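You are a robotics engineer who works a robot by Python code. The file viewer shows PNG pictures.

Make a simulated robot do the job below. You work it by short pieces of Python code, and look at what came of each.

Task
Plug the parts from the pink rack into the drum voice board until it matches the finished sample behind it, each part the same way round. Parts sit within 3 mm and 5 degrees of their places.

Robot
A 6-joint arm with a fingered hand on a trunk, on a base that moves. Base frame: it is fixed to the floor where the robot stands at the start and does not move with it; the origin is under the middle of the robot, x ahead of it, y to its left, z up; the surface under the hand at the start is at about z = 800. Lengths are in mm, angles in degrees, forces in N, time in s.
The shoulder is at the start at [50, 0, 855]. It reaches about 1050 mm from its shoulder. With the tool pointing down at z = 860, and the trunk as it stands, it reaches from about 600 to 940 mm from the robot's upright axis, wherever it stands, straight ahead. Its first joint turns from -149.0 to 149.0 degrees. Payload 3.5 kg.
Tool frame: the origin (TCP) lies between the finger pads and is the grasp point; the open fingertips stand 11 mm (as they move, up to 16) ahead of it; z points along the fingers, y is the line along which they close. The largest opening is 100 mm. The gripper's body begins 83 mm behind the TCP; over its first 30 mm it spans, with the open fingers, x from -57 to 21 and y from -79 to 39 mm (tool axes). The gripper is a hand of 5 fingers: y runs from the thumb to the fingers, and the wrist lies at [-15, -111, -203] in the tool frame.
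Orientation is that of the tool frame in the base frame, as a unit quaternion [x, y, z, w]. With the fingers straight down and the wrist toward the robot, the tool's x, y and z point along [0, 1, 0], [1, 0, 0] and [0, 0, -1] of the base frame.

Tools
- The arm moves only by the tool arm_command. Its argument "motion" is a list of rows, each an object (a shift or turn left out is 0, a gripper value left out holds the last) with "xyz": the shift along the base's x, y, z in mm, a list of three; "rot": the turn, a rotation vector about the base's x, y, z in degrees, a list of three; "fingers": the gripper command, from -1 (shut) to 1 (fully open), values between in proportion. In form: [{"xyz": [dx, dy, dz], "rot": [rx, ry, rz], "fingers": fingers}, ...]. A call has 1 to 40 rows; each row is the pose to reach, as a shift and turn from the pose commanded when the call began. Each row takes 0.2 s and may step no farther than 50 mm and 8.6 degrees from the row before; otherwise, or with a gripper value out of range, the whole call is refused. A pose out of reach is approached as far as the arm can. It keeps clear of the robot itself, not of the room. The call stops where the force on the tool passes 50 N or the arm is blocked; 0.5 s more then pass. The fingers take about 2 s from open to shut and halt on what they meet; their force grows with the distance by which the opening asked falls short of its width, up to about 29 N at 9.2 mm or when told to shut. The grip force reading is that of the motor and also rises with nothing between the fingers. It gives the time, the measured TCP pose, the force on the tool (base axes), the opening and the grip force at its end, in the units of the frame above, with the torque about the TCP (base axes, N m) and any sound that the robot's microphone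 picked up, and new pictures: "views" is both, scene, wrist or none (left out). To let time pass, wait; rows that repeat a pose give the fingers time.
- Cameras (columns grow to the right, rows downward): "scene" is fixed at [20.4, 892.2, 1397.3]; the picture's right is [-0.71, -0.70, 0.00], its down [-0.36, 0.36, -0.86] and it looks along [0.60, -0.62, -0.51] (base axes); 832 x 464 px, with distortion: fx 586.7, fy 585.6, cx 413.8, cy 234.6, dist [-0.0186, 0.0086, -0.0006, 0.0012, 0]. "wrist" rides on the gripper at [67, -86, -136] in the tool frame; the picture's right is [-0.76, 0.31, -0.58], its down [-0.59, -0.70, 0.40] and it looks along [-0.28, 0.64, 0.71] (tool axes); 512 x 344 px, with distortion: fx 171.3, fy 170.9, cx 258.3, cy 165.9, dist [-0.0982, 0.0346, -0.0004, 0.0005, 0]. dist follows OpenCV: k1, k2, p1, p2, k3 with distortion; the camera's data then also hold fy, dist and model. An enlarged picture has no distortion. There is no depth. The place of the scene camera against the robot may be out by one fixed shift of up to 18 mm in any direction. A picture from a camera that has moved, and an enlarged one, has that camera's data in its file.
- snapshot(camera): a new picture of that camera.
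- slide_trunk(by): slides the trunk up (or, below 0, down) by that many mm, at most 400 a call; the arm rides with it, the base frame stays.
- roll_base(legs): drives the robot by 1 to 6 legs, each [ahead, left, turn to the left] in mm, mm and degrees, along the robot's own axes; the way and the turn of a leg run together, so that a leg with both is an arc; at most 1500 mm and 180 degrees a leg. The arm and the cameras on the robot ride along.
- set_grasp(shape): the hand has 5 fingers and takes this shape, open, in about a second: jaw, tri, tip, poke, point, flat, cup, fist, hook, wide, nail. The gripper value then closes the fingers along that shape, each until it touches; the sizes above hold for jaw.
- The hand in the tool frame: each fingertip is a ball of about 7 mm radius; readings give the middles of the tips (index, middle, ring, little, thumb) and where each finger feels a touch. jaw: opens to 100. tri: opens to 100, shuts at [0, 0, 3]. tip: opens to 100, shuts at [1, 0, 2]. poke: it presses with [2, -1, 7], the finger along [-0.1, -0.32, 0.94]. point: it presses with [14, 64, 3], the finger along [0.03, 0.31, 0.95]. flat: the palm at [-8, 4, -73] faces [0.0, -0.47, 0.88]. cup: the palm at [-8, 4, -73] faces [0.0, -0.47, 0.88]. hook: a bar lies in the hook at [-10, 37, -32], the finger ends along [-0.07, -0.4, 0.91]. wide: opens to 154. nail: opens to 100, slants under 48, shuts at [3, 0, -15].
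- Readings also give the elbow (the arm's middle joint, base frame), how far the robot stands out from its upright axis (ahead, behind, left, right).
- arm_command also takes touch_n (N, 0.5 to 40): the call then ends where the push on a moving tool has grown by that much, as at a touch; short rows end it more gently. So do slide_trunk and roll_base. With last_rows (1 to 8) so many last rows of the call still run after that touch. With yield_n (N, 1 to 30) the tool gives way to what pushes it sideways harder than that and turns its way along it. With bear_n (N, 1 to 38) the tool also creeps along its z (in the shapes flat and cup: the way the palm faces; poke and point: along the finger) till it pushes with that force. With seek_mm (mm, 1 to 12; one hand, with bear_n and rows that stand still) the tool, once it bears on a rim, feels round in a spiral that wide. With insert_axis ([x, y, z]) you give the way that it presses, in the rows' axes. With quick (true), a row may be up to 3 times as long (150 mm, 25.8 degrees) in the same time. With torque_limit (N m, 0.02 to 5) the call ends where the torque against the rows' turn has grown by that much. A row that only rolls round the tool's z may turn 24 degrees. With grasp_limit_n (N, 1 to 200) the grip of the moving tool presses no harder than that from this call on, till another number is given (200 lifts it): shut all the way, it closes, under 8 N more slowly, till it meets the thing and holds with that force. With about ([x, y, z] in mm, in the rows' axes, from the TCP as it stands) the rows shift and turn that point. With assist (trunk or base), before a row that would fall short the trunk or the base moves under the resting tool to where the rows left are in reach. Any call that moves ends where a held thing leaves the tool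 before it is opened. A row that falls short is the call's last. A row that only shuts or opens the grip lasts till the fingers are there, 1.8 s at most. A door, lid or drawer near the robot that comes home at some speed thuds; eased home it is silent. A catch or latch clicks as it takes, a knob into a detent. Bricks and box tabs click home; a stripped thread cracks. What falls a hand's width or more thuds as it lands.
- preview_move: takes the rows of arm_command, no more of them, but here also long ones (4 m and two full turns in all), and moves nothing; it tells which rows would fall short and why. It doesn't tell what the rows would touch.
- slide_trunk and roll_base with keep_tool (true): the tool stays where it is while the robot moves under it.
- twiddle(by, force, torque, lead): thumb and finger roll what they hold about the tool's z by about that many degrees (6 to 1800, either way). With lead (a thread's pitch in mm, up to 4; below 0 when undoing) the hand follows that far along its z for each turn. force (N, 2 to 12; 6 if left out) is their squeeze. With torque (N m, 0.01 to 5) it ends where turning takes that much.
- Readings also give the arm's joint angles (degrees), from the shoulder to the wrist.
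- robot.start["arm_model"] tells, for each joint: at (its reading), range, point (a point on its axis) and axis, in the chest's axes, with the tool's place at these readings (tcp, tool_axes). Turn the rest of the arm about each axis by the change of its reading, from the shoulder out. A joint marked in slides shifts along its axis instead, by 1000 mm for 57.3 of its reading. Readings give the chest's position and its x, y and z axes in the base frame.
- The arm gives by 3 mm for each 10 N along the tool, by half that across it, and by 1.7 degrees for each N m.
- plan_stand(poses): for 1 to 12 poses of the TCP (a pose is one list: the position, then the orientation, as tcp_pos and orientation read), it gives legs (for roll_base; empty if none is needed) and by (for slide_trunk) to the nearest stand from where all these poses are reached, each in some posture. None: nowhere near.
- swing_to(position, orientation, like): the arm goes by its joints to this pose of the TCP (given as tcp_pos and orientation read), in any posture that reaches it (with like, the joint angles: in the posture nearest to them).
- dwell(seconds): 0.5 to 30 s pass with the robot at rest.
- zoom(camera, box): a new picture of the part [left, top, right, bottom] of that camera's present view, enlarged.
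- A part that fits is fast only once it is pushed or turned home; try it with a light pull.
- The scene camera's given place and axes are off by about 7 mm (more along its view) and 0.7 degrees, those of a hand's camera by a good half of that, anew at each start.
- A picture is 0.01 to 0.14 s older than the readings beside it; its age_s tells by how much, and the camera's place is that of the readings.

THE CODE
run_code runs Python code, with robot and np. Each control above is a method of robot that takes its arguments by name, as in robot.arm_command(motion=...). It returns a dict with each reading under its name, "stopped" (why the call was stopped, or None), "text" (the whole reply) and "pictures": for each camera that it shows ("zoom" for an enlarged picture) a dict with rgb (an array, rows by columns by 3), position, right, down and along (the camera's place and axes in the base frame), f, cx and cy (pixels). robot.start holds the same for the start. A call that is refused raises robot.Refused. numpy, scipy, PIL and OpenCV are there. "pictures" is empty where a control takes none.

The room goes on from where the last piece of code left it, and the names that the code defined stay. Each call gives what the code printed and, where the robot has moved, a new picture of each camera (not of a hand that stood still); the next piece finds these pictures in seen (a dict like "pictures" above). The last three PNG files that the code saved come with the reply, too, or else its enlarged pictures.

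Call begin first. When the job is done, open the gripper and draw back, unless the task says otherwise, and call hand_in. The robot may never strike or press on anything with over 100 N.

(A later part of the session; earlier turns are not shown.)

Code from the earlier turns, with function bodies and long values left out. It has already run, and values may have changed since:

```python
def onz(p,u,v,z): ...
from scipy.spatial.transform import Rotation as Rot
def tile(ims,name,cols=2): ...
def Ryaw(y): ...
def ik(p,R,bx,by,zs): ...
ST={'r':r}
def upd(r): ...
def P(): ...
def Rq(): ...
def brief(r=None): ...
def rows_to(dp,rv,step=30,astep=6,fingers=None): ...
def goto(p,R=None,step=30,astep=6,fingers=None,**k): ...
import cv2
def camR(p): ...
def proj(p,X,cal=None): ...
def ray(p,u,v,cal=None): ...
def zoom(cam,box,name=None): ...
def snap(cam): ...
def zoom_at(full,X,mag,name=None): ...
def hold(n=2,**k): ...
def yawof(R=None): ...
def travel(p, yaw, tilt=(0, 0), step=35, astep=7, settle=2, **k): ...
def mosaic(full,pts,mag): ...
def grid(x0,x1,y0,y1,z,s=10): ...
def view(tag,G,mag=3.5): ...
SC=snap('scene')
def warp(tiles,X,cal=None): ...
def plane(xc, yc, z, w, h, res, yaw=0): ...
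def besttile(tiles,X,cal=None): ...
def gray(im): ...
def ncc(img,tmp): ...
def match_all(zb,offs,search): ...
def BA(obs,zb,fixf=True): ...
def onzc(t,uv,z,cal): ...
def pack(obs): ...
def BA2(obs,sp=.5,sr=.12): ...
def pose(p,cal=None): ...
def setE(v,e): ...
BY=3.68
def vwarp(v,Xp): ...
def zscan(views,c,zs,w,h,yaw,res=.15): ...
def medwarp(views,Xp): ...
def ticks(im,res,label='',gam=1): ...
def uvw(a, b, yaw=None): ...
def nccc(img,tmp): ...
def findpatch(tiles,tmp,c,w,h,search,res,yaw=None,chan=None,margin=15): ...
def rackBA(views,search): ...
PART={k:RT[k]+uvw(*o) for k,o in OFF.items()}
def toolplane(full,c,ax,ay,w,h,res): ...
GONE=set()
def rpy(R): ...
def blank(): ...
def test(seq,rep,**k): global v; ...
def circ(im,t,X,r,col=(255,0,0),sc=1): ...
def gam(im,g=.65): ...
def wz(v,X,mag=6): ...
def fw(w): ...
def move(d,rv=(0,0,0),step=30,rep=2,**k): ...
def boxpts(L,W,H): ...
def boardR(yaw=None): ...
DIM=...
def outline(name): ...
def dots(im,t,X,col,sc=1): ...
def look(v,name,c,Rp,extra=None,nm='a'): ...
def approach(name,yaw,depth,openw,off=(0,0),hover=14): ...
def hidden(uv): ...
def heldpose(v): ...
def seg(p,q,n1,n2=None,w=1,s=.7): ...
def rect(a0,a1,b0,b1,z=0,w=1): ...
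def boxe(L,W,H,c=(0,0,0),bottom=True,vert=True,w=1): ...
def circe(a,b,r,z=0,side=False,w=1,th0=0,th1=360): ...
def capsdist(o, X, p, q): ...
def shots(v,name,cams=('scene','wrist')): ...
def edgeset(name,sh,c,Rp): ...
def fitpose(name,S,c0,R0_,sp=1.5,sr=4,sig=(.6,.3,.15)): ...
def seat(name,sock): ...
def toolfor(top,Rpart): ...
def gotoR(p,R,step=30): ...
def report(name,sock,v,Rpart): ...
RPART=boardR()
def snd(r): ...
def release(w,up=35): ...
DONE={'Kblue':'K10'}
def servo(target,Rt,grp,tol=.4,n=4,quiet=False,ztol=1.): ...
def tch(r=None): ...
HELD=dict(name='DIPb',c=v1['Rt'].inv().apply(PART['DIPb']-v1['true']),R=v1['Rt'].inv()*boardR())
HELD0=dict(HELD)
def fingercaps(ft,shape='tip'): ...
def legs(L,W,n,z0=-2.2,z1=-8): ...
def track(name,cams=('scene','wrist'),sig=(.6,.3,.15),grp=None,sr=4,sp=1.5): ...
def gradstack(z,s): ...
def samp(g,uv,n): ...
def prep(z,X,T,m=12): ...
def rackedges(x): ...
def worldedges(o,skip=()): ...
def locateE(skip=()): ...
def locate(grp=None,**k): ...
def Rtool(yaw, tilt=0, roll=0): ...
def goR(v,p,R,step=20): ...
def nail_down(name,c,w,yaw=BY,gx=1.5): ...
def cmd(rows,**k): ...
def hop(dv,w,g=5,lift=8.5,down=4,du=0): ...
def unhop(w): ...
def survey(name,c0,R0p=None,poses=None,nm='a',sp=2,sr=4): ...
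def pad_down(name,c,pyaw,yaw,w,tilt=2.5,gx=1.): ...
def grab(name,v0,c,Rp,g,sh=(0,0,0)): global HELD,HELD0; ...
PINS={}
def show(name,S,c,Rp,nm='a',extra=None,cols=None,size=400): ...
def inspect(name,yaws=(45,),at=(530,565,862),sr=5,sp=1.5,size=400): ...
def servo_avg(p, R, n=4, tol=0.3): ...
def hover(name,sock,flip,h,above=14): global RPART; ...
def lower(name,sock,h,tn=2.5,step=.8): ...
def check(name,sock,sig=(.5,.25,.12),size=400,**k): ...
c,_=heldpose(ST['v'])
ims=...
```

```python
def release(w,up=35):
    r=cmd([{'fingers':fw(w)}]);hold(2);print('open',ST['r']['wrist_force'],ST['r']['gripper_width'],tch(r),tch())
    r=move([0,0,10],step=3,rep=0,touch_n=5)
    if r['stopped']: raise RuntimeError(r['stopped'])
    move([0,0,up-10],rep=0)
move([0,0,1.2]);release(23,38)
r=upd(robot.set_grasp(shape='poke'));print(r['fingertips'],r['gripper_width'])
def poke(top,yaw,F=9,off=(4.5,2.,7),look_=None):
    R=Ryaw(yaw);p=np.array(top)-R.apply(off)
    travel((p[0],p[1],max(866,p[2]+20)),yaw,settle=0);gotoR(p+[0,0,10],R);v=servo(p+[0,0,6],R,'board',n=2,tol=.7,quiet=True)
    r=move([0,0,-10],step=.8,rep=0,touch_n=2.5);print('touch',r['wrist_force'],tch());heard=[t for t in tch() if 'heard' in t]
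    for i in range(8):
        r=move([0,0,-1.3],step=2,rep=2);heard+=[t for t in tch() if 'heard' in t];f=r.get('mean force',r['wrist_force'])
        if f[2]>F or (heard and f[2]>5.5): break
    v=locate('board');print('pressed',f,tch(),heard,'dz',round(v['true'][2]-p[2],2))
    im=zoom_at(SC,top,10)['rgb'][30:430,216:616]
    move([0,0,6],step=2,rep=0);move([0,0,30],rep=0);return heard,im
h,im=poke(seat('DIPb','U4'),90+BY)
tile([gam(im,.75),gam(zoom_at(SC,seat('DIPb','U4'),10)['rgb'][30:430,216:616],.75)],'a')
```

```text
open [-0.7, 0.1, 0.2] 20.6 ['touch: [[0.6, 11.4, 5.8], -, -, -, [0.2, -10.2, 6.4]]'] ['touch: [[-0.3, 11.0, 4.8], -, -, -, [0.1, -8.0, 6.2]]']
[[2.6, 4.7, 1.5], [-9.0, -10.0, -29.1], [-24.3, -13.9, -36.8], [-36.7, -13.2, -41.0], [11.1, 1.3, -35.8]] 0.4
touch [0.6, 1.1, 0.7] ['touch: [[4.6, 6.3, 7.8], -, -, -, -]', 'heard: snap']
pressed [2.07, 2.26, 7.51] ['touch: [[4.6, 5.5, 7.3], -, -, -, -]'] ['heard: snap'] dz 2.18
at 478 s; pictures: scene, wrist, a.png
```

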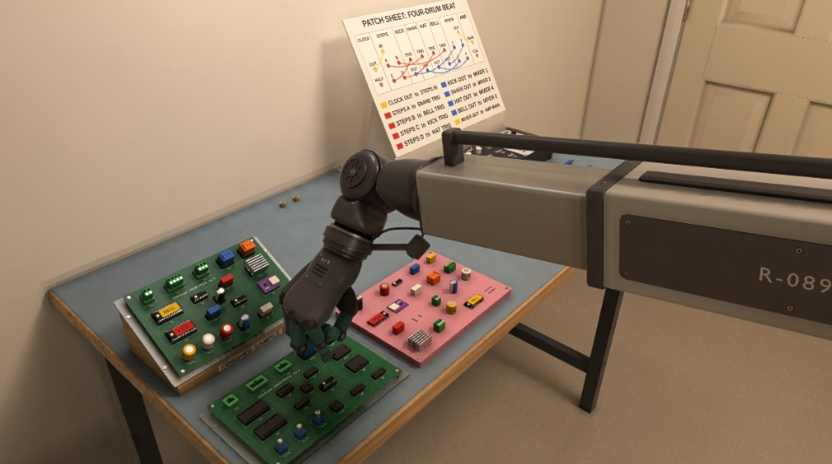

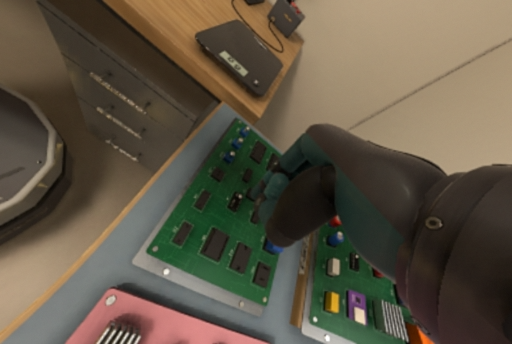

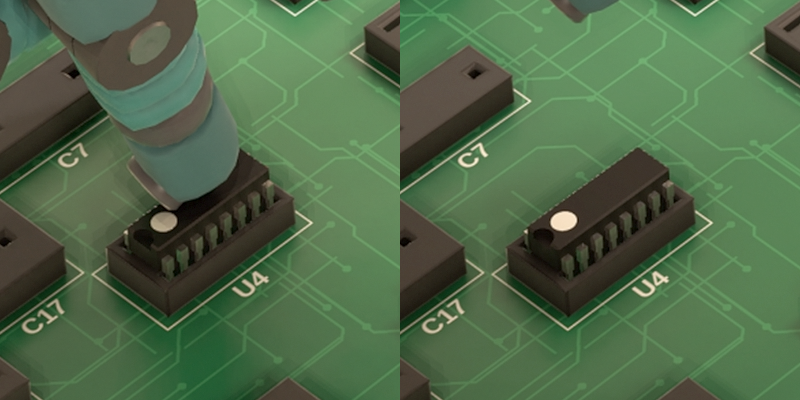

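```python
DONE['DIPb']='U4'
def release(w,up=35):
    r=cmd([{'fingers':fw(w)}])
    for i in range(8):
        r=hold(2)
        if not [t for t in tch() if t.startswith('touch')]: break
    else: raise RuntimeError('still touching '+str(tch()))
    print('open',i,r['wrist_force'],r['gripper_width'])
    r=move([0,0,10],step=3,rep=0,touch_n=5)
    if r['stopped']: raise RuntimeError(r['stopped'])
    move([0,0,up-10],rep=0)
def shape(s):
    if ST['r']['shape']!=s: upd(robot.set_grasp(shape=s))
def reach(name,yaw,depth,w,off=(0,0),tilt=0,gx=.6):
    shape('tip');R=Rtool(yaw,tilt);tg=PART[name]+uvw(*off)-[0,0,depth]-R.apply([gx,-.2,3.2])
    if P()[2]<862: move([0,0,866-P()[2]],rep=0)
    cmd([{'fingers':fw(w)}]);travel((tg[0],tg[1],868),yaw,settle=0);hv=depth+12
    gotoR(tg+[0,0,hv+5],R);v=servo(tg+[0,0,hv],R,None,n=3,tol=.45)
    r=move([0,0,tg[2]-v['true'][2]],step=2.5,touch_n=3.5)
    v0=locate(None);e=v0['Rt'].inv().apply(v0['true']-tg);print('at grip',e.round(2),r['stopped'],tch(),r['gripper_width'],r['joint angles'])
    if r['stopped'] or tch(): raise RuntimeError('touched on the way down')
    if abs(e[0])>.7 or abs(e[1])>1.1:
        d=(tg-v0['true'])*[.8,.8,0];cmd([{'xyz':(d+[0,0,2]).tolist()}]*2+[{'xyz':d.tolist()}]*3);v0=locate(None);print('again',v0['Rt'].inv().apply(v0['true']-tg).round(2))
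    ST['tg']=tg;return v0
def lift():
    r=move([0,0,7],step=1.4,rep=1);print('lift',r['wrist_force'],r['gripper_force'],tch(),r['fingertips'][0],r['fingertips'][4])
    if not tch(): raise RuntimeError('nothing held')
    move([0,0,868-P()[2]],step=8,rep=0)
for k in ['Fred','Fblue','Fcream','Fyellow']: PINS[k]=np.array([(-7.6,0,-17.5),(7.6,0,-17.5)])
v0=reach('Fcream',90+BY,3.5,23)
grab('Fcream',v0,PART['Fcream'],boardR(),4);lift()
S=inspect('Fcream',(90,40),at=(500,550,866))
```

```text
servo 2 err [ 0.36  0.06 -0.01] [ 0.1  -0.08  0.25] n 10 0.088
at grip [-0.09 -0.54 -0.34] None ['touch: [-, -, -, -, [4.0, -21.6, 12.8]]'] 22.4 [14.9, 77.4, 0.0, 15.5, 35.1, -90.6, -111.5]
Traceback (most recent call last):
  File "code51", line 31, in <module>
    v0=reach('Fcream',90+BY,3.5,23)
  File "code51", line 22, in reach
    if r['stopped'] or tch(): raise RuntimeError('touched on the way down')
                              ^^^^^^^^^^^^^^^^^^^^^^^^^^^^^^^^^^^^^^^^^^^^^
RuntimeError: touched on the way down
at 489 s; pictures: scene, wrist, 1572_zoom.png, 1573_zoom.png, 1574_zoom.png
```

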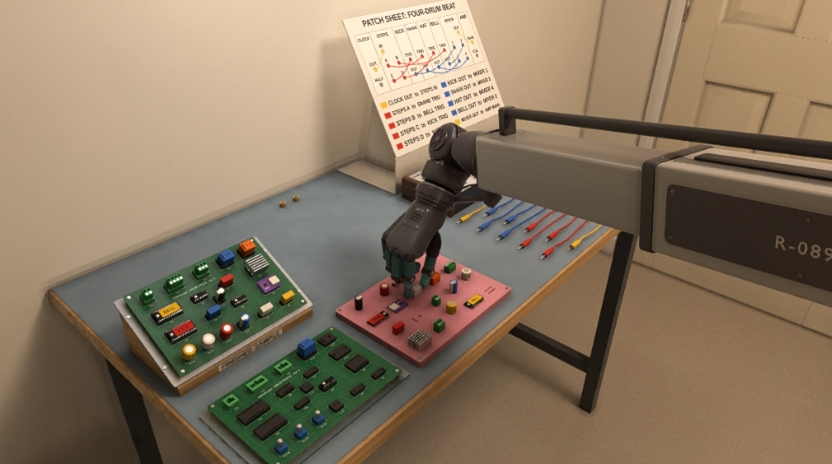

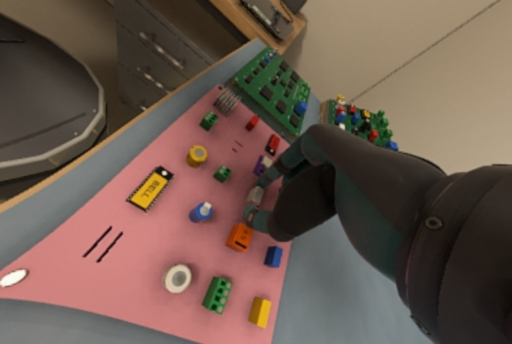

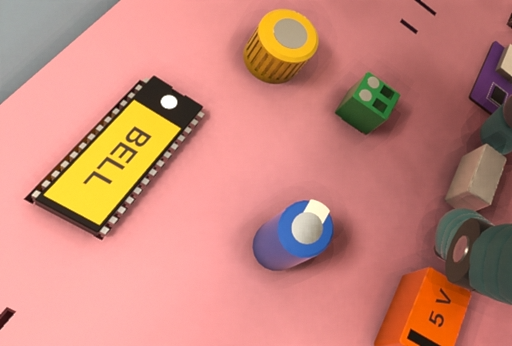

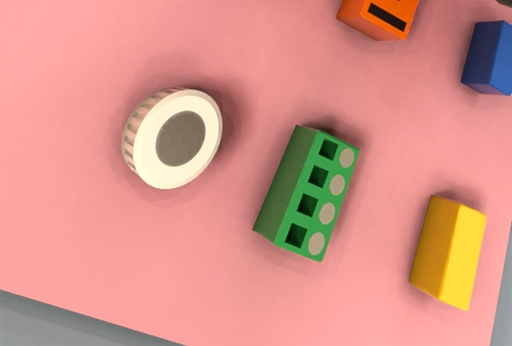

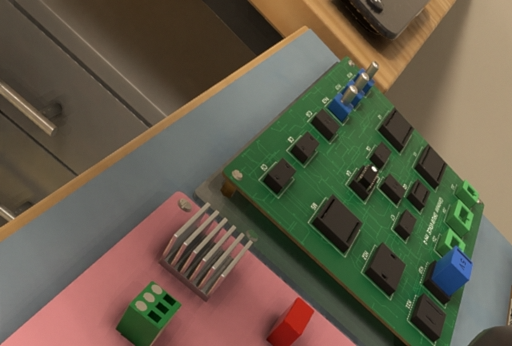

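```python
move([0,0,1.1]);v0=locate(None);print(v0['Rt'].inv().apply(v0['true']-ST.get('tg')) if 0 else v0['true'],tch())
grab('Fcream',v0,PART['Fcream'],boardR(),4);lift()
S=inspect('Fcream',(90,40),at=(500,550,866))
```

```text
[561.967 312.801 825.926] []
t=491.4 p=[562.2, 315.5, 824.6] rpy=[0.22, -0.35, 93.67] F=[-0.6, -0.3, 0.1] w=23.0 gf=4.2 stop=None ['touch: [[0.8, 10.0, 2.3], -, -, -, [0.0, -8.6, 2.1]]'] [0.9, 16.1, 2.7] [-0.2, -13.9, 2.1]
lift [0.0, -0.7, 0.0] 3.5 ['touch: [[1.7, 9.9, 2.9], -, -, -, [-0.2, -7.4, 1.8]]'] [0.9, 16.1, 2.7] [-0.2, -13.9, 2.1]
3.9 ['touch: [[0.8, 10.8, 3.5], -, -, -, [1.5, -8.2, 2.0]]']
3.9 ['touch: [[1.0, 9.4, 2.8], -, -, -, [1.3, -8.7, 1.9]]']
held c [ 0.56  1.47 -0.13] (was [0.77 0.59 0.83] ) r [-2.9 -2.2 -0.7] -685
at 501 s; pictures: scene, wrist, a.png
```

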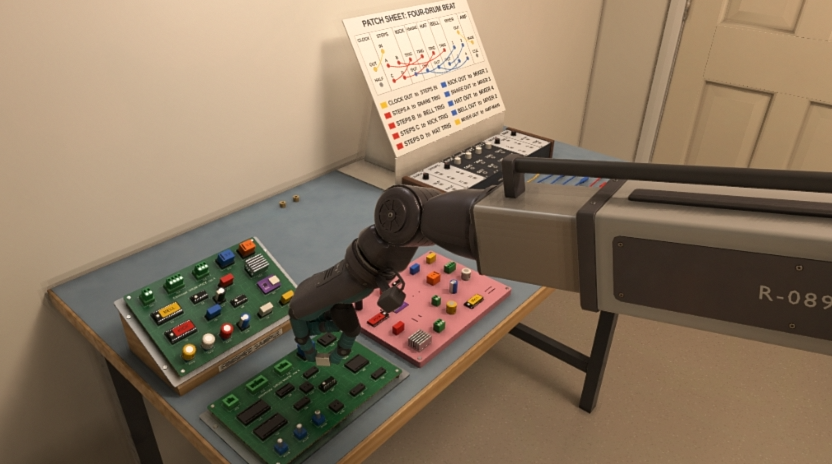

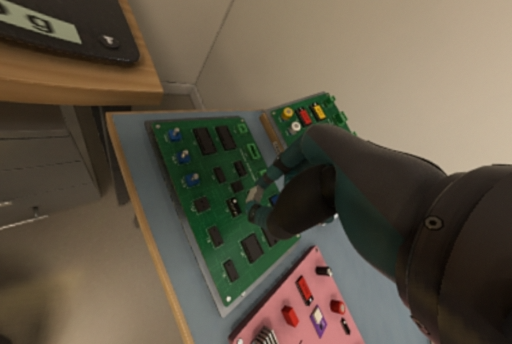

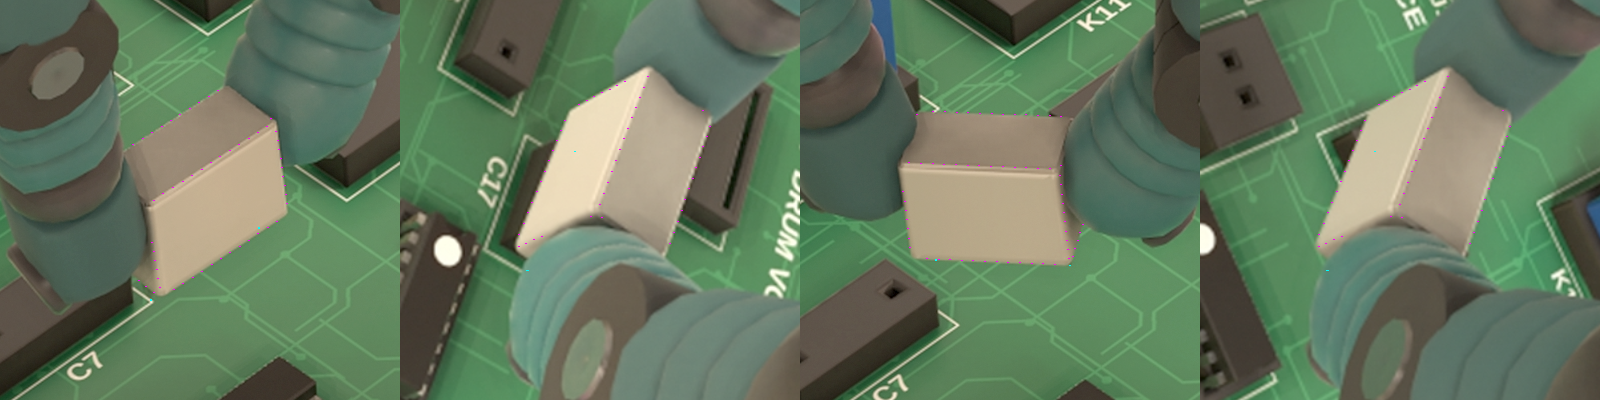

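```python
def push(F=6,n=6):
    heard=[]
    for i in range(n):
        r=move([0,0,-1.2],step=2,rep=2);heard+=[t for t in tch() if 'heard' in t];f=r.get('mean force',r['wrist_force'])
        if f[2]>F or (heard and f[2]>3.5): break
    print('push',i+1,f,heard);return heard,f
def insert(name,sock,flip=False,h=6.3,F=6,h1=1.2):
    v=hover(name,sock,flip,h);c0,R0h=HELD['c'].copy(),HELD['R']
    ims=check(name,sock,sp=.4,sr=1.5)
    c,Rp=heldpose(ST['v']);off=c+Rp.apply([0,0,-DIM[name][2]-3])-seat(name,sock)
    if np.hypot(*(off+ST['aimerr'])[:2])>.75: tile(ims,'a',4);raise RuntimeError('off aim')
    lower(name,sock,h1);heard=[t for t in tch() if 'heard' in t];ims+=check(name,sock,sp=1,sr=3)
    c,_=heldpose(ST['v']);hh=c[2]-seat(name,sock)[2];tile(ims,'a',4)
    if hh>h1+1.1: print('NOT IN',hh);return False
    hd,f=push(F);heard+=hd;ST['f']=f;return heard
h=insert('Fcream','C8');print(h)
```

```text
servo 1 err [-0.22  0.24 -0.72] aim err [-0.11  0.12 -0.36] [-0.15  0.17 -0.11] n 8
c [ 0.72  1.36 -0.2 ] r [-2.7 -1.9 -0.5] -362 w 22.7 4.1 [1.3, 16.7, 2.7] [0.6, -14.8, 1.2] ['touch: [[1.4, 10.4, 2.3], -, -, -, [0.4, -8.1, 2.0]]']
top off [0.37 0.04 7.08] pins off [0.25 0.17] rot [0.4 0.4 0.3] F [0.6, 0.1, -1.0] w 22.7 None
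lower -5.88 [0.2, -0.6, 0.6]  ['touch: [[0.9, 9.7, 2.9], -, -, -, [0.2, -8.1, 1.4]]']
c [ 0.65  1.11 -0.02] r [-2.6 -2.5 -0.4] -332 w 22.4 3.8 [1.2, 15.0, 2.5] [0.6, -14.8, 1.2] ['touch: [[0.9, 9.7, 2.9], -, -, -, [0.2, -8.1, 1.4]]']
top off [-0.31 -0.06  0.44] pins off [-0.26  0.11] rot [ 0.6 -0.2  0.4] F [0.2, -0.6, 0.6] w 22.4 None
push 3 [0.63, -0.62, 3.6] ['heard: snap']
['heard: snap']
at 510 s; pictures: scene, wrist, a.png
```

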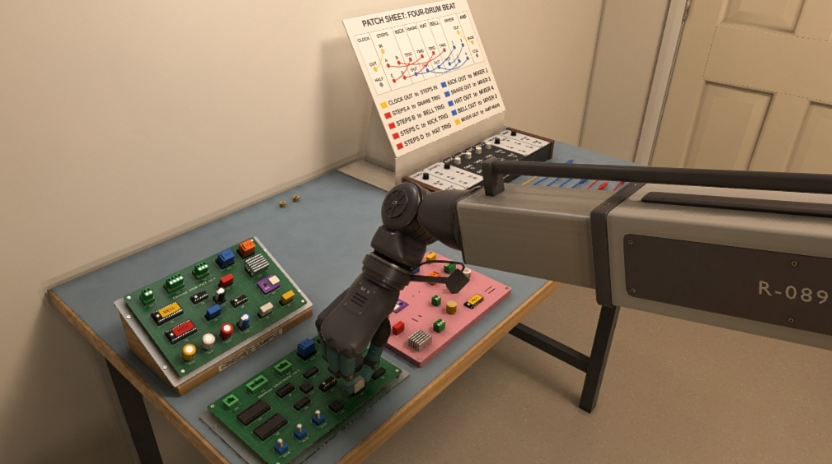

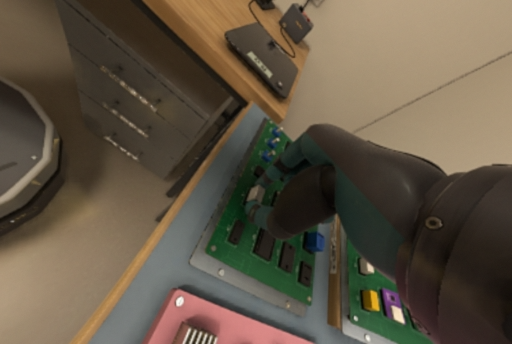

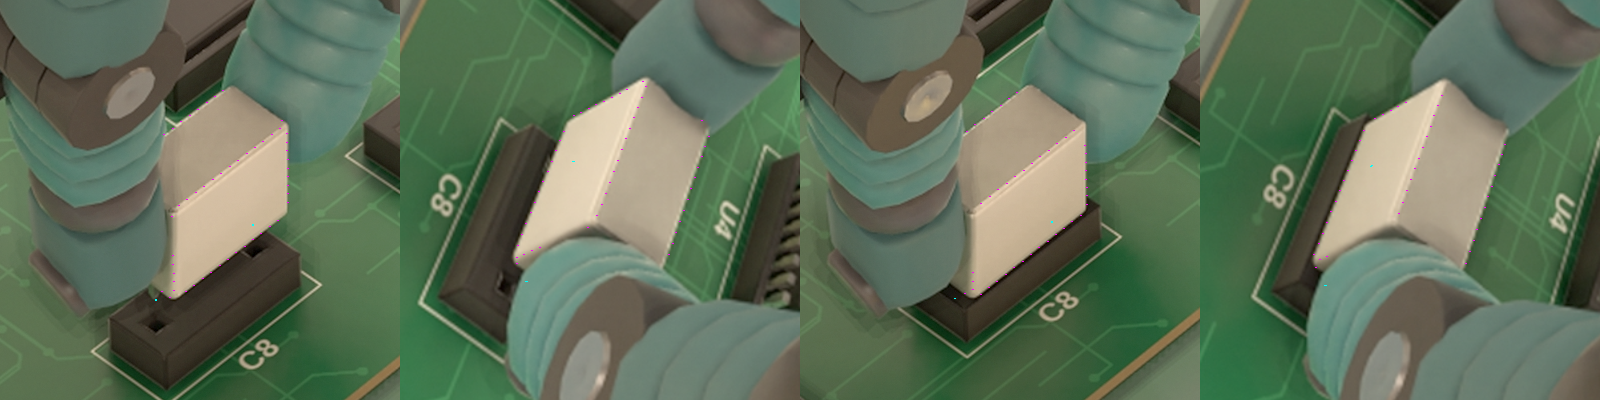

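```python
def letgo(w):
    f=ST.get('f',[0,0,3]);move([0,0,min(f[2]*.3,2.2)+.3]);release(w)
letgo(26);DONE['Fcream']='C8'
travel((590,330,875),BY);shape('nail');cmd([{'fingers':fw(17)}]);hold(2)
v0=nail_down('DIPa',PART['DIPa'],17)
look(v0,'DIPa',PART['DIPa'],boardR());
```

```text
open 0 [-0.1, 0.2, -0.2] 18.9
servo 3 err [0.29 0.71 0.14] [-0.19 -0.07 -0.07] n 10 0.041
t=528.8 p=[604.2, 316.2, 805.5] rpy=[0.29, -1.14, 3.81] F=[0.1, 1.2, 2.8] w=16.9 gf=0.1 stop=stopped in row 12 ['touch: [[5.7, 14.0, -4.6], -, -, -, -]']
t=529.5 p=[604.3, 316.1, 805.3] rpy=[0.29, -1.14, 3.81] F=[-1.5, 0.6, 3.6] w=17.0 gf=0.1 stop=None ['touch: [[6.1, 13.9, -6.3], -, -, -, -]']
[ 0.622 -0.224  0.446] [ 0.226 -1.077  3.778] 9
at 530 s; pictures: scene, wrist, a.png
```

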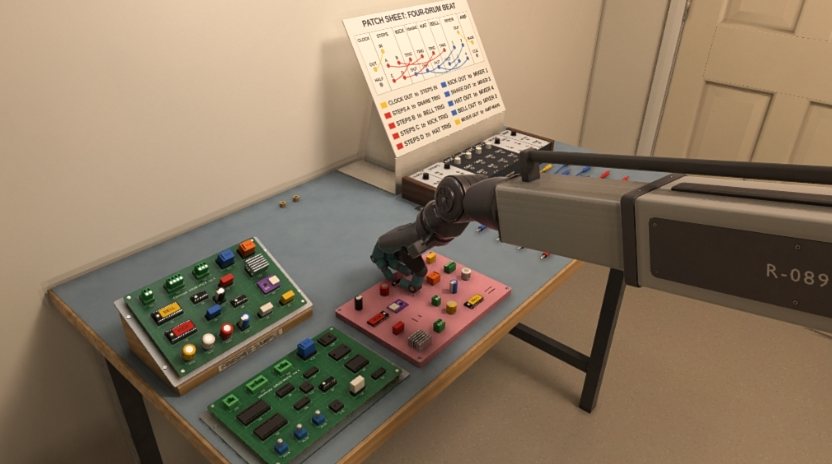

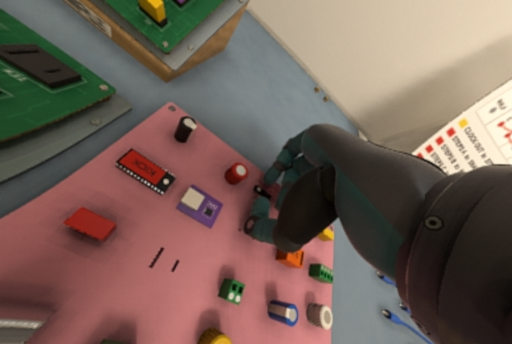

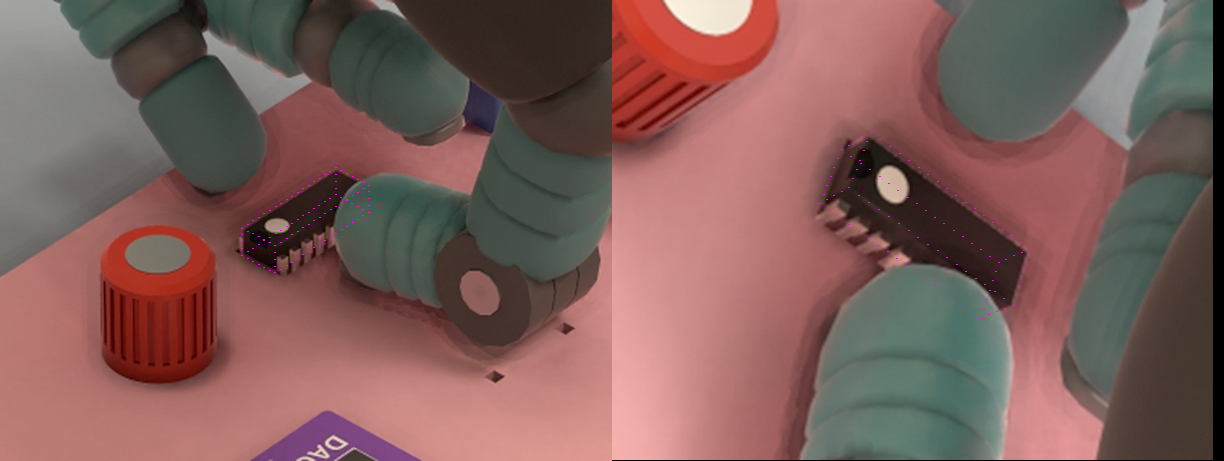

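```python
def release(w,up=35):
    r=cmd([{'fingers':fw(w)}])
    for i in range(10):
        r=hold(2);ft=r['fingertips']
        if not [t for t in tch() if t.startswith('touch')] and ft[0][1]-ft[4][1]-15>w-3.5: break
    else: raise RuntimeError('still touching '+str(tch()))
    print('open',i,r['wrist_force'],r['gripper_width'])
    r=move([0,0,10],step=3,rep=0,touch_n=5)
    if r['stopped']: raise RuntimeError(r['stopped'])
    move([0,0,up-10],rep=0)
r=hop(3.8,17,du=1.2)
assert len(tch())>0 and r['wrist_force'][2]<8
unhop(17);cmd([{'fingers':fw(14)}]);GONE.add('DIPa')
c,Rp=survey('DIPa',PART['DIPa']+uvw(1.2,3.8)+[0,0,3.3],poses=[((30,-35),BY),((35,10),55)])
```

```text
t=530.4 p=[602.3, 316.8, 805.3] rpy=[0.29, -0.98, 3.72] F=[0.5, -0.8, 1.1] w=3.9 gf=4.2 stop=None ['touch: [[4.3, 3.7, -12.6], -, -, -, [1.5, -6.5, -10.4]]']
t=532.4 p=[607.6, 315.2, 809.6] rpy=[0.45, -0.99, 3.72] F=[-0.2, -0.1, 2.4] w=0.9 gf=5.1 stop=None ['touch: [[2.3, 3.8, -10.3], -, -, -, [-0.7, -3.4, -9.9]]']
t=534.4 p=[608.5, 315.1, 810.1] rpy=[0.29, -0.98, 3.72] F=[0.1, -0.5, 0.0] w=16.2 gf=0.1 stop=None []
DIPa stands at [608.046 315.611 819.406] [0.897 4.665 3.331] [-3.34   0.599 -0.508]
at 543 s; pictures: scene, wrist, a.png
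```

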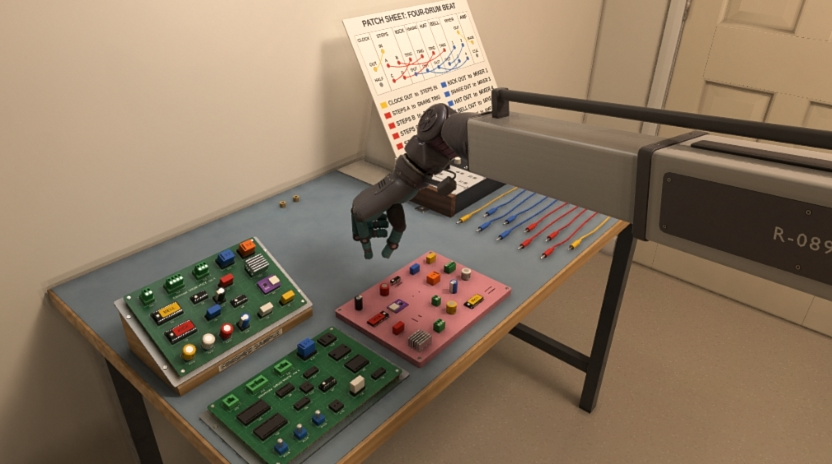

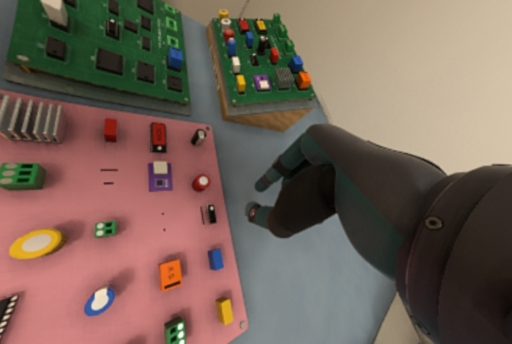

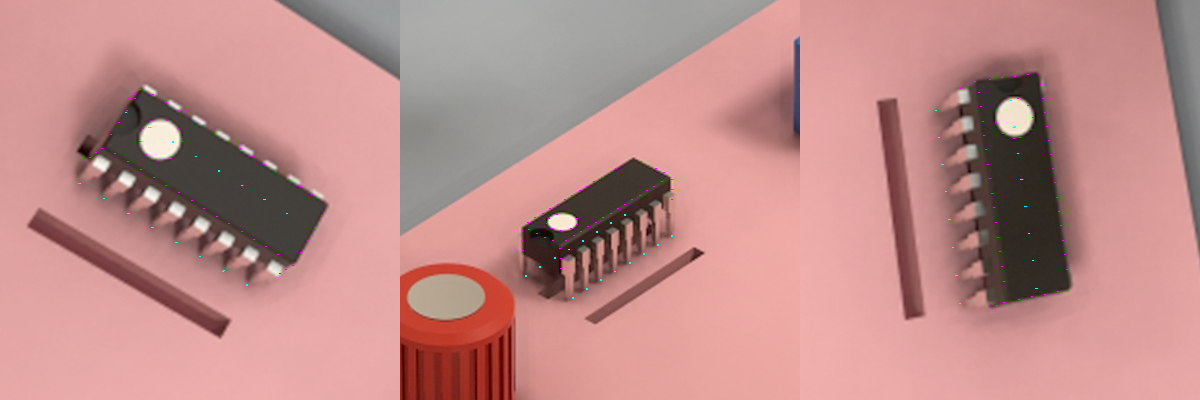

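```python
py=-.5;cD=c.copy();RD=boardR(BY+py)
v0=pad_down('DIPa',cD,py,90+BY,24,tilt=1,gx=.6);print(ST['r']['joint angles'])
e=v0['Rt'].inv().apply(cD-v0['true']);print(e)
assert abs(e[0]-.6)<1 and e[2]<5.5
grab('DIPa',v0,cD,RD,2);lift()
S=inspect('DIPa',(80,35),at=(500,570,866),sr=2.5)
```

```text
servo 3 err [-0.88  0.79  0.4 ] [-0.05 -0.03 -0.3 ] n 2127 0
t=552.4 p=[608.0, 318.7, 824.1] rpy=[0.03, 0.92, 93.55] F=[-0.5, 0.7, 0.9] w=22.8 gf=0.1 stop=stopped in row 6: the force on  ['touch: [-, -, -, -, [3.9, -22.5, 11.6]]']
[-0.12   0.157  1.636] [-0.124  1.355 93.33 ] 13
[13.5, 78.2, 0.0, 17.8, 34.4, -89.8, -110.0]
[ 0.502 -0.38   5.684]
Traceback (most recent call last):
  File "code56", line 5, in <module>
    assert abs(e[0]-.6)<1 and e[2]<5.5
           ^^^^^^^^^^^^^^^^^^^^^^^^^^^
AssertionError
at 552 s; pictures: scene, wrist, 1759_zoom.png, 1760_zoom.png, 1761_zoom.png
```

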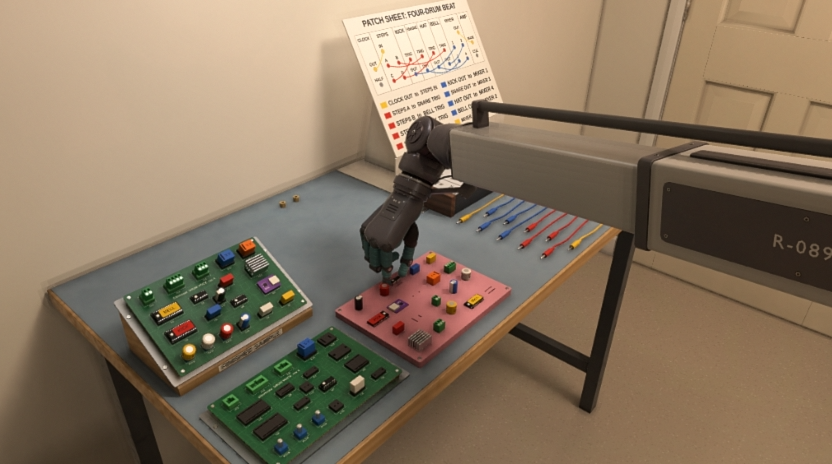

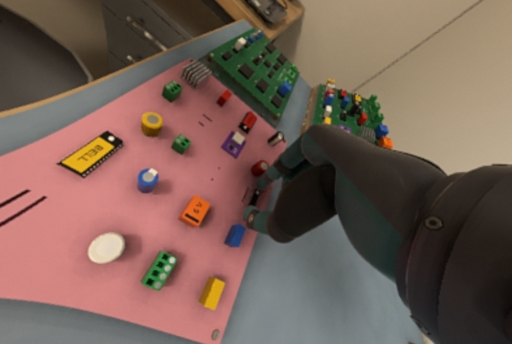

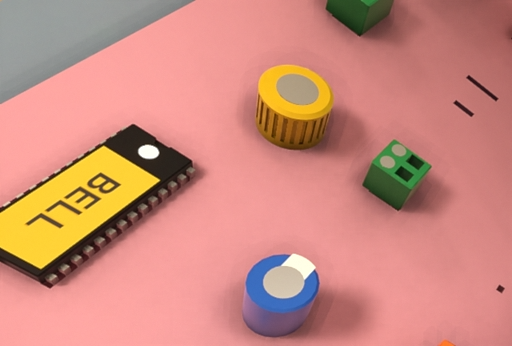

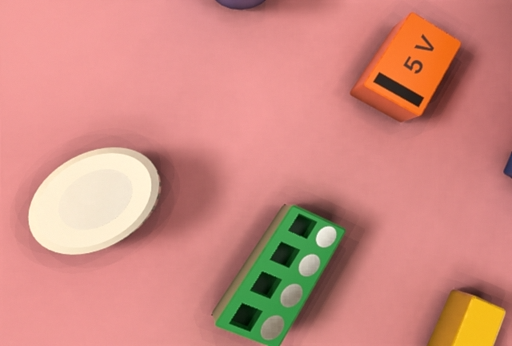

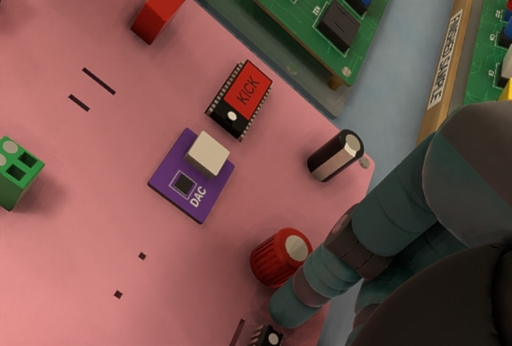

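```python
r=move([0,0,-1.3]);print(brief()[:120],tch())
v0=locate(None);e=v0['Rt'].inv().apply(cD-v0['true']);print(e,v0['n']);vE=locateE();print(vE['Rt'].inv().apply(cD-vE['true']))
look(v0,'DIPa',cD,RD,nm='b')
assert abs(e[0]-.6)<1.1 and e[2]<5.5
grab('DIPa',v0,cD,RD,2);lift()
S=inspect('DIPa',(80,35),at=(500,570,866),sr=2.5)
```

```text
t=553.0 p=[608.3, 318.3, 823.8] rpy=[0.03, 0.92, 93.55] F=[-0.4, 0.5, 2.7] w=22.9 gf=0.0 stop=None ['touch: [-, -, -, -, [4.2, -21.9, 12.3]]']
[0.816 0.022 5.425] 13
[ 0.717 -0.557  4.754]
t=554.7 p=[608.2, 318.1, 824.3] rpy=[0.01, 0.34, 93.44] F=[-1.4, -0.6, 2.1] w=16.8 gf=1.4 stop=None ['touch: [[-0.4, 11.3, 3.9], -, -, -, [1.4, -13.7, 9.1]]'] [-0.4, 17.3, 3.8] [0.0, -14.6, 4.1]
lift [0.5, -1.1, -0.9] 1.9 ['touch: [[-0.2, 11.8, 4.1], -, -, -, [-0.2, -8.4, 5.3]]'] [-0.4, 17.3, 3.8] [0.0, -14.6, 4.1]
2.4 ['touch: [[-0.4, 11.9, 3.5], -, -, -, [0.4, -7.9, 4.5]]']
2.1 ['touch: [[-0.1, 12.0, 4.2], -, -, -, [0.0, -8.2, 5.1]]']
held c [0.13 1.93 5.83] (was [0.82 0.02 5.42] ) r [-4.7  3.1  1.1] -763
at 564 s; pictures: scene, wrist, b.png, a.png
```

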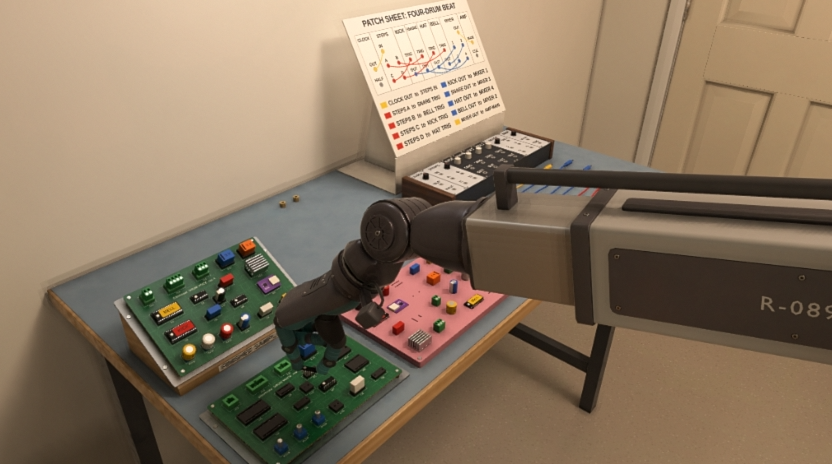

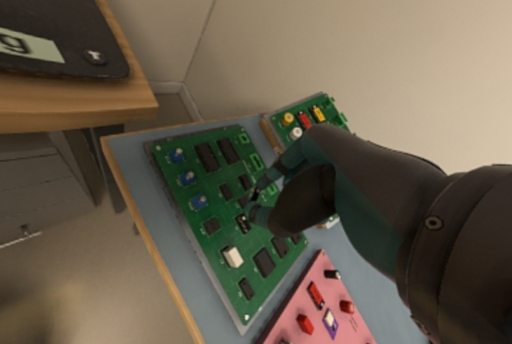

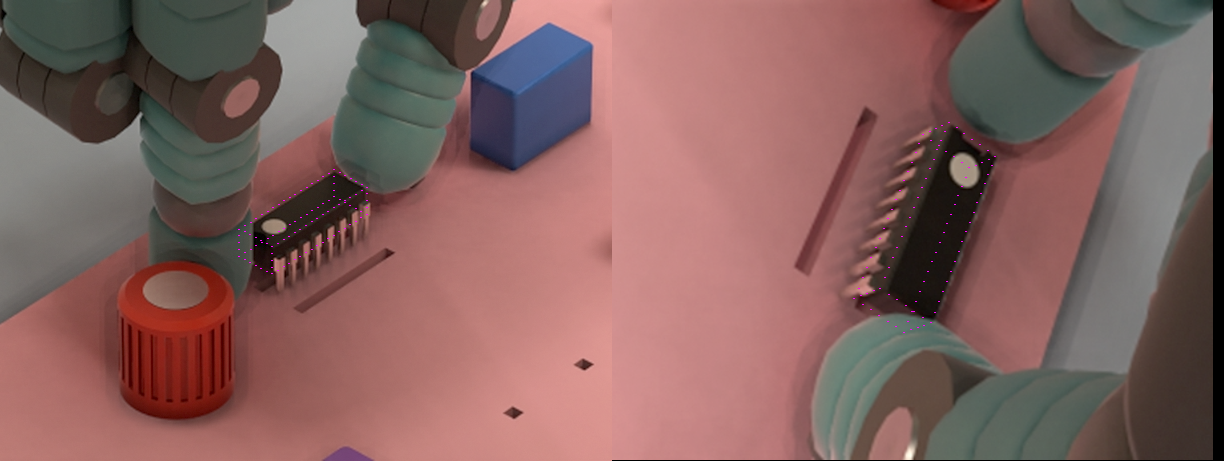

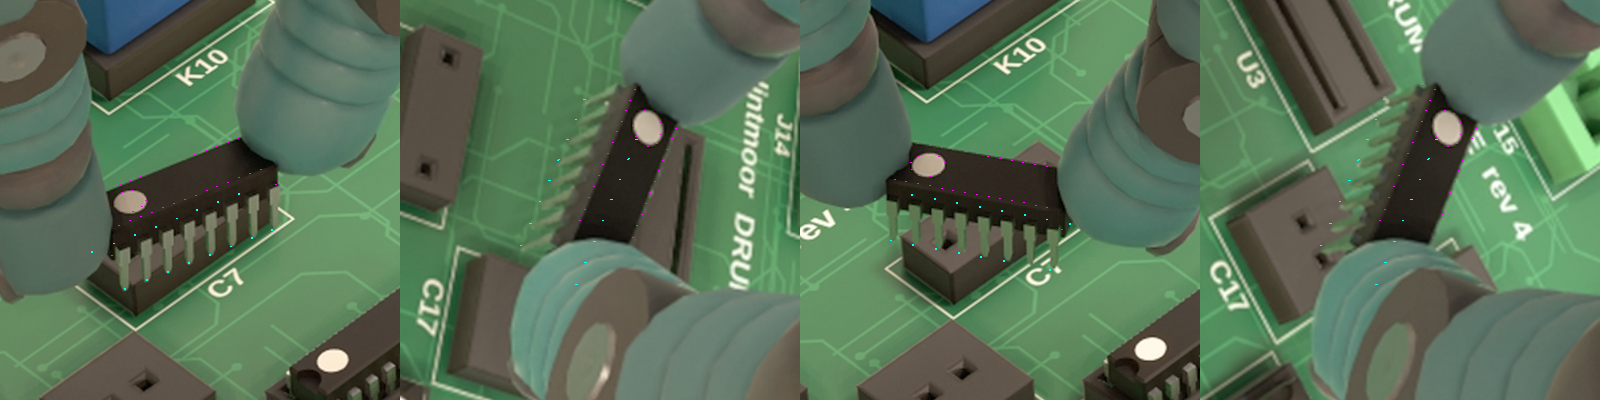

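```python
def insert_chip(name,sock,flip=False,h=5.4):
    c0,R0h=HELD['c'].copy(),HELD['R']
    v=hover(name,sock,flip,h);ims=check(name,sock,sp=.5,sr=1.5)
    if np.linalg.norm(HELD['c']-c0)>.8: tile(ims,'a');raise RuntimeError('shifted')
    HELD['c'],HELD['R']=c0,R0h
    lower(name,sock,-.3);heard=[t for t in tch() if 'heard' in t];ims+=check(name,sock,sp=1,sr=3)
    c,_=heldpose(ST['v']);hh=c[2]-seat(name,sock)[2];tile(ims,'a',4);return hh,heard
HELD['R']=HELD['R']*Rot.from_rotvec([3,0,0],degrees=True)
hh,hd=insert_chip('DIPa','U3');print(hh,hd)
if hh<1:
    release(27,38);shape('poke');POFF=(4.5,5.5,8.5)
    h,im=poke(seat('DIPa','U3'),90+BY,off=POFF)
    tile([gam(im,.75),gam(zoom_at(SC,seat('DIPa','U3'),10)['rgb'][30:430,216:616],.75)],'b')
```

```text
servo 2 err [-0.42 -0.09  0.61] aim err [-0.14 -0.03  0.2 ] [-0.01  0.    0.24] n 16
c [0.37 1.76 5.78] r [-5.6  3.5  1.3] -380 w 16.5 1.5 [-0.4, 17.3, 3.8] [0.0, -14.6, 4.1] ['touch: [[0.0, 12.0, 4.5], -, -, -, [-0.6, -8.0, 4.9]]']
top off [0.1  0.19 4.85] pins off [ 0.03 -0.34] rot [-3.9  0.5 -0. ] F [0.0, 0.3, -1.0] w 16.5 None
lower -5.09 [-0.1, -0.7, 0.2]  ['touch: [[-0.7, 11.4, 3.2], -, -, -, [-0.3, -9.1, 4.9]]']
c [0.49 1.49 5.87] r [-1.3  3.6  0.1] -353 w 16.3 2.6 [-0.2, 17.0, 3.7] [0.0, -14.6, 4.1] ['touch: [[-0.7, 11.4, 3.2], -, -, -, [-0.3, -9.1, 4.9]]']
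top off [-0.45 -0.36  0.8 ] pins off [-0.52 -0.3 ] rot [ 0.4  0.5 -1.1] F [-0.1, -0.7, 0.2] w 16.3 None
0.8037501539771483 []
open 0 [-0.4, 0.4, -0.4] 28.5
touch [-1.0, -0.7, 0.6] ['touch: [[5.8, 5.6, 8.3], -, -, -, -]', 'heard: snap']
pressed [0.16, 0.19, 7.11] ['touch: [[5.9, 4.2, 8.3], -, -, -, -]'] ['heard: snap'] dz 0.34
at 587 s; pictures: scene, wrist, a.png, b.png
```

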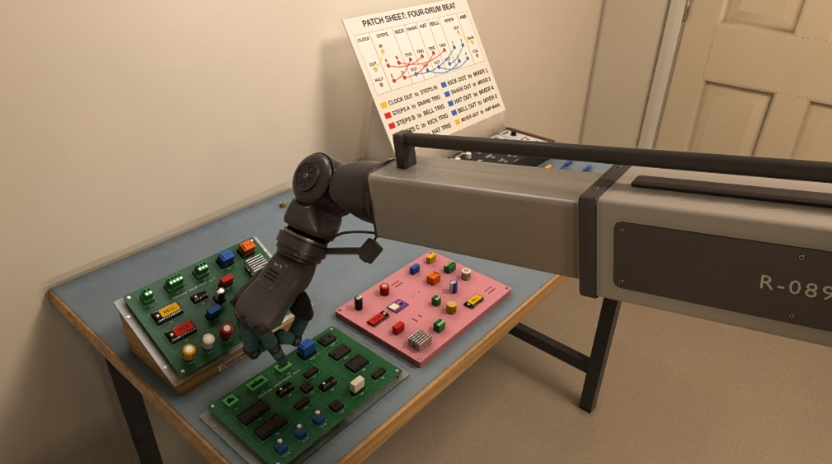

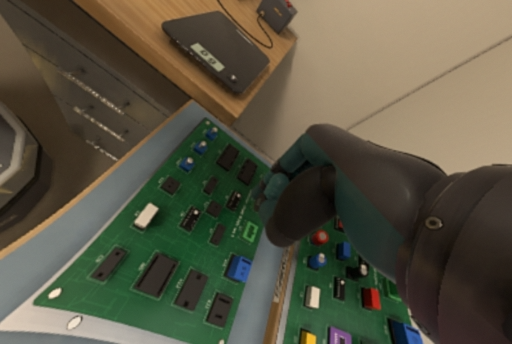

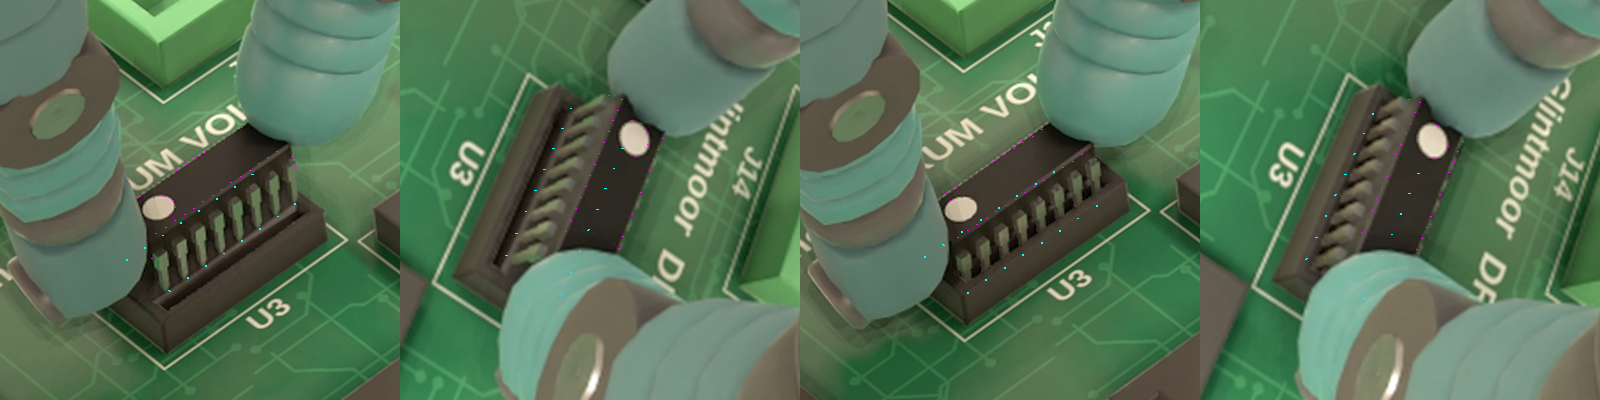

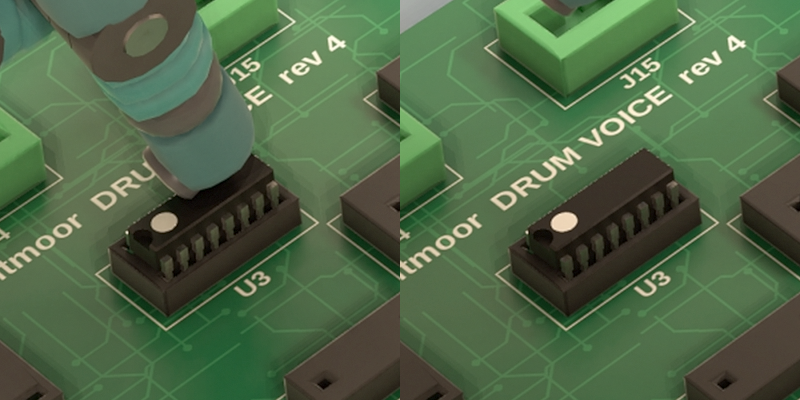

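```python
DONE['DIPa']='U3'
for k in ('Cblue','Cblack'): PINS[k]=np.array([(-2.5,0,-25),(2.5,0,-25)])
v0=reach('Cblue',50+BY,6,19,gx=.6)
look(v0,'Cblue',PART['Cblue'],boardR(),nm='b')
grab('Cblue',v0,PART['Cblue'],boardR(),3.5);lift()
S=inspect('Cblue',(70,20),at=(490,560,872))
```

```text
servo 1 err [-0.14 -0.03  0.32] [-0.37  0.16  0.21] n 1733 0
at grip [ 0.79  0.55 -0.52] None [] 19.5 [20.6, 75.8, 0.0, 9.7, 38.7, -68.7, -85.5]
again [0.28 0.15 0.51]
t=600.1 p=[522.1, 268.1, 829.9] rpy=[-0.0, -0.36, 53.53] F=[-0.4, -1.9, -0.7] w=19.2 gf=4.1 stop=None ['touch: [[1.1, 10.9, -1.3], -, -, -, [0.0, -2.8, 4.6]]'] [0.0, 16.4, 3.3] [-0.3, -9.1, 1.6]
lift [0.5, -0.1, -0.4] 3.5 ['touch: [[1.5, 10.4, 0.6], -, -, -, [-0.5, -2.7, 3.5]]'] [-0.4, 16.6, 2.6] [-0.1, -7.7, 1.3]
4.2 ['touch: [[1.0, 11.8, 1.3], -, -, -, [1.5, -2.2, 2.7]]']
3.3 ['touch: [[0.4, 12.2, 1.1], -, -, -, [1.8, -1.8, 3.3]]']
held c [ 4.42  2.22 -4.27] (was [ 0.3  -0.33 -3.31] ) r [ -1.6  -7.6 -14.4] -544
at 609 s; pictures: scene, wrist, b.png, a.png
```

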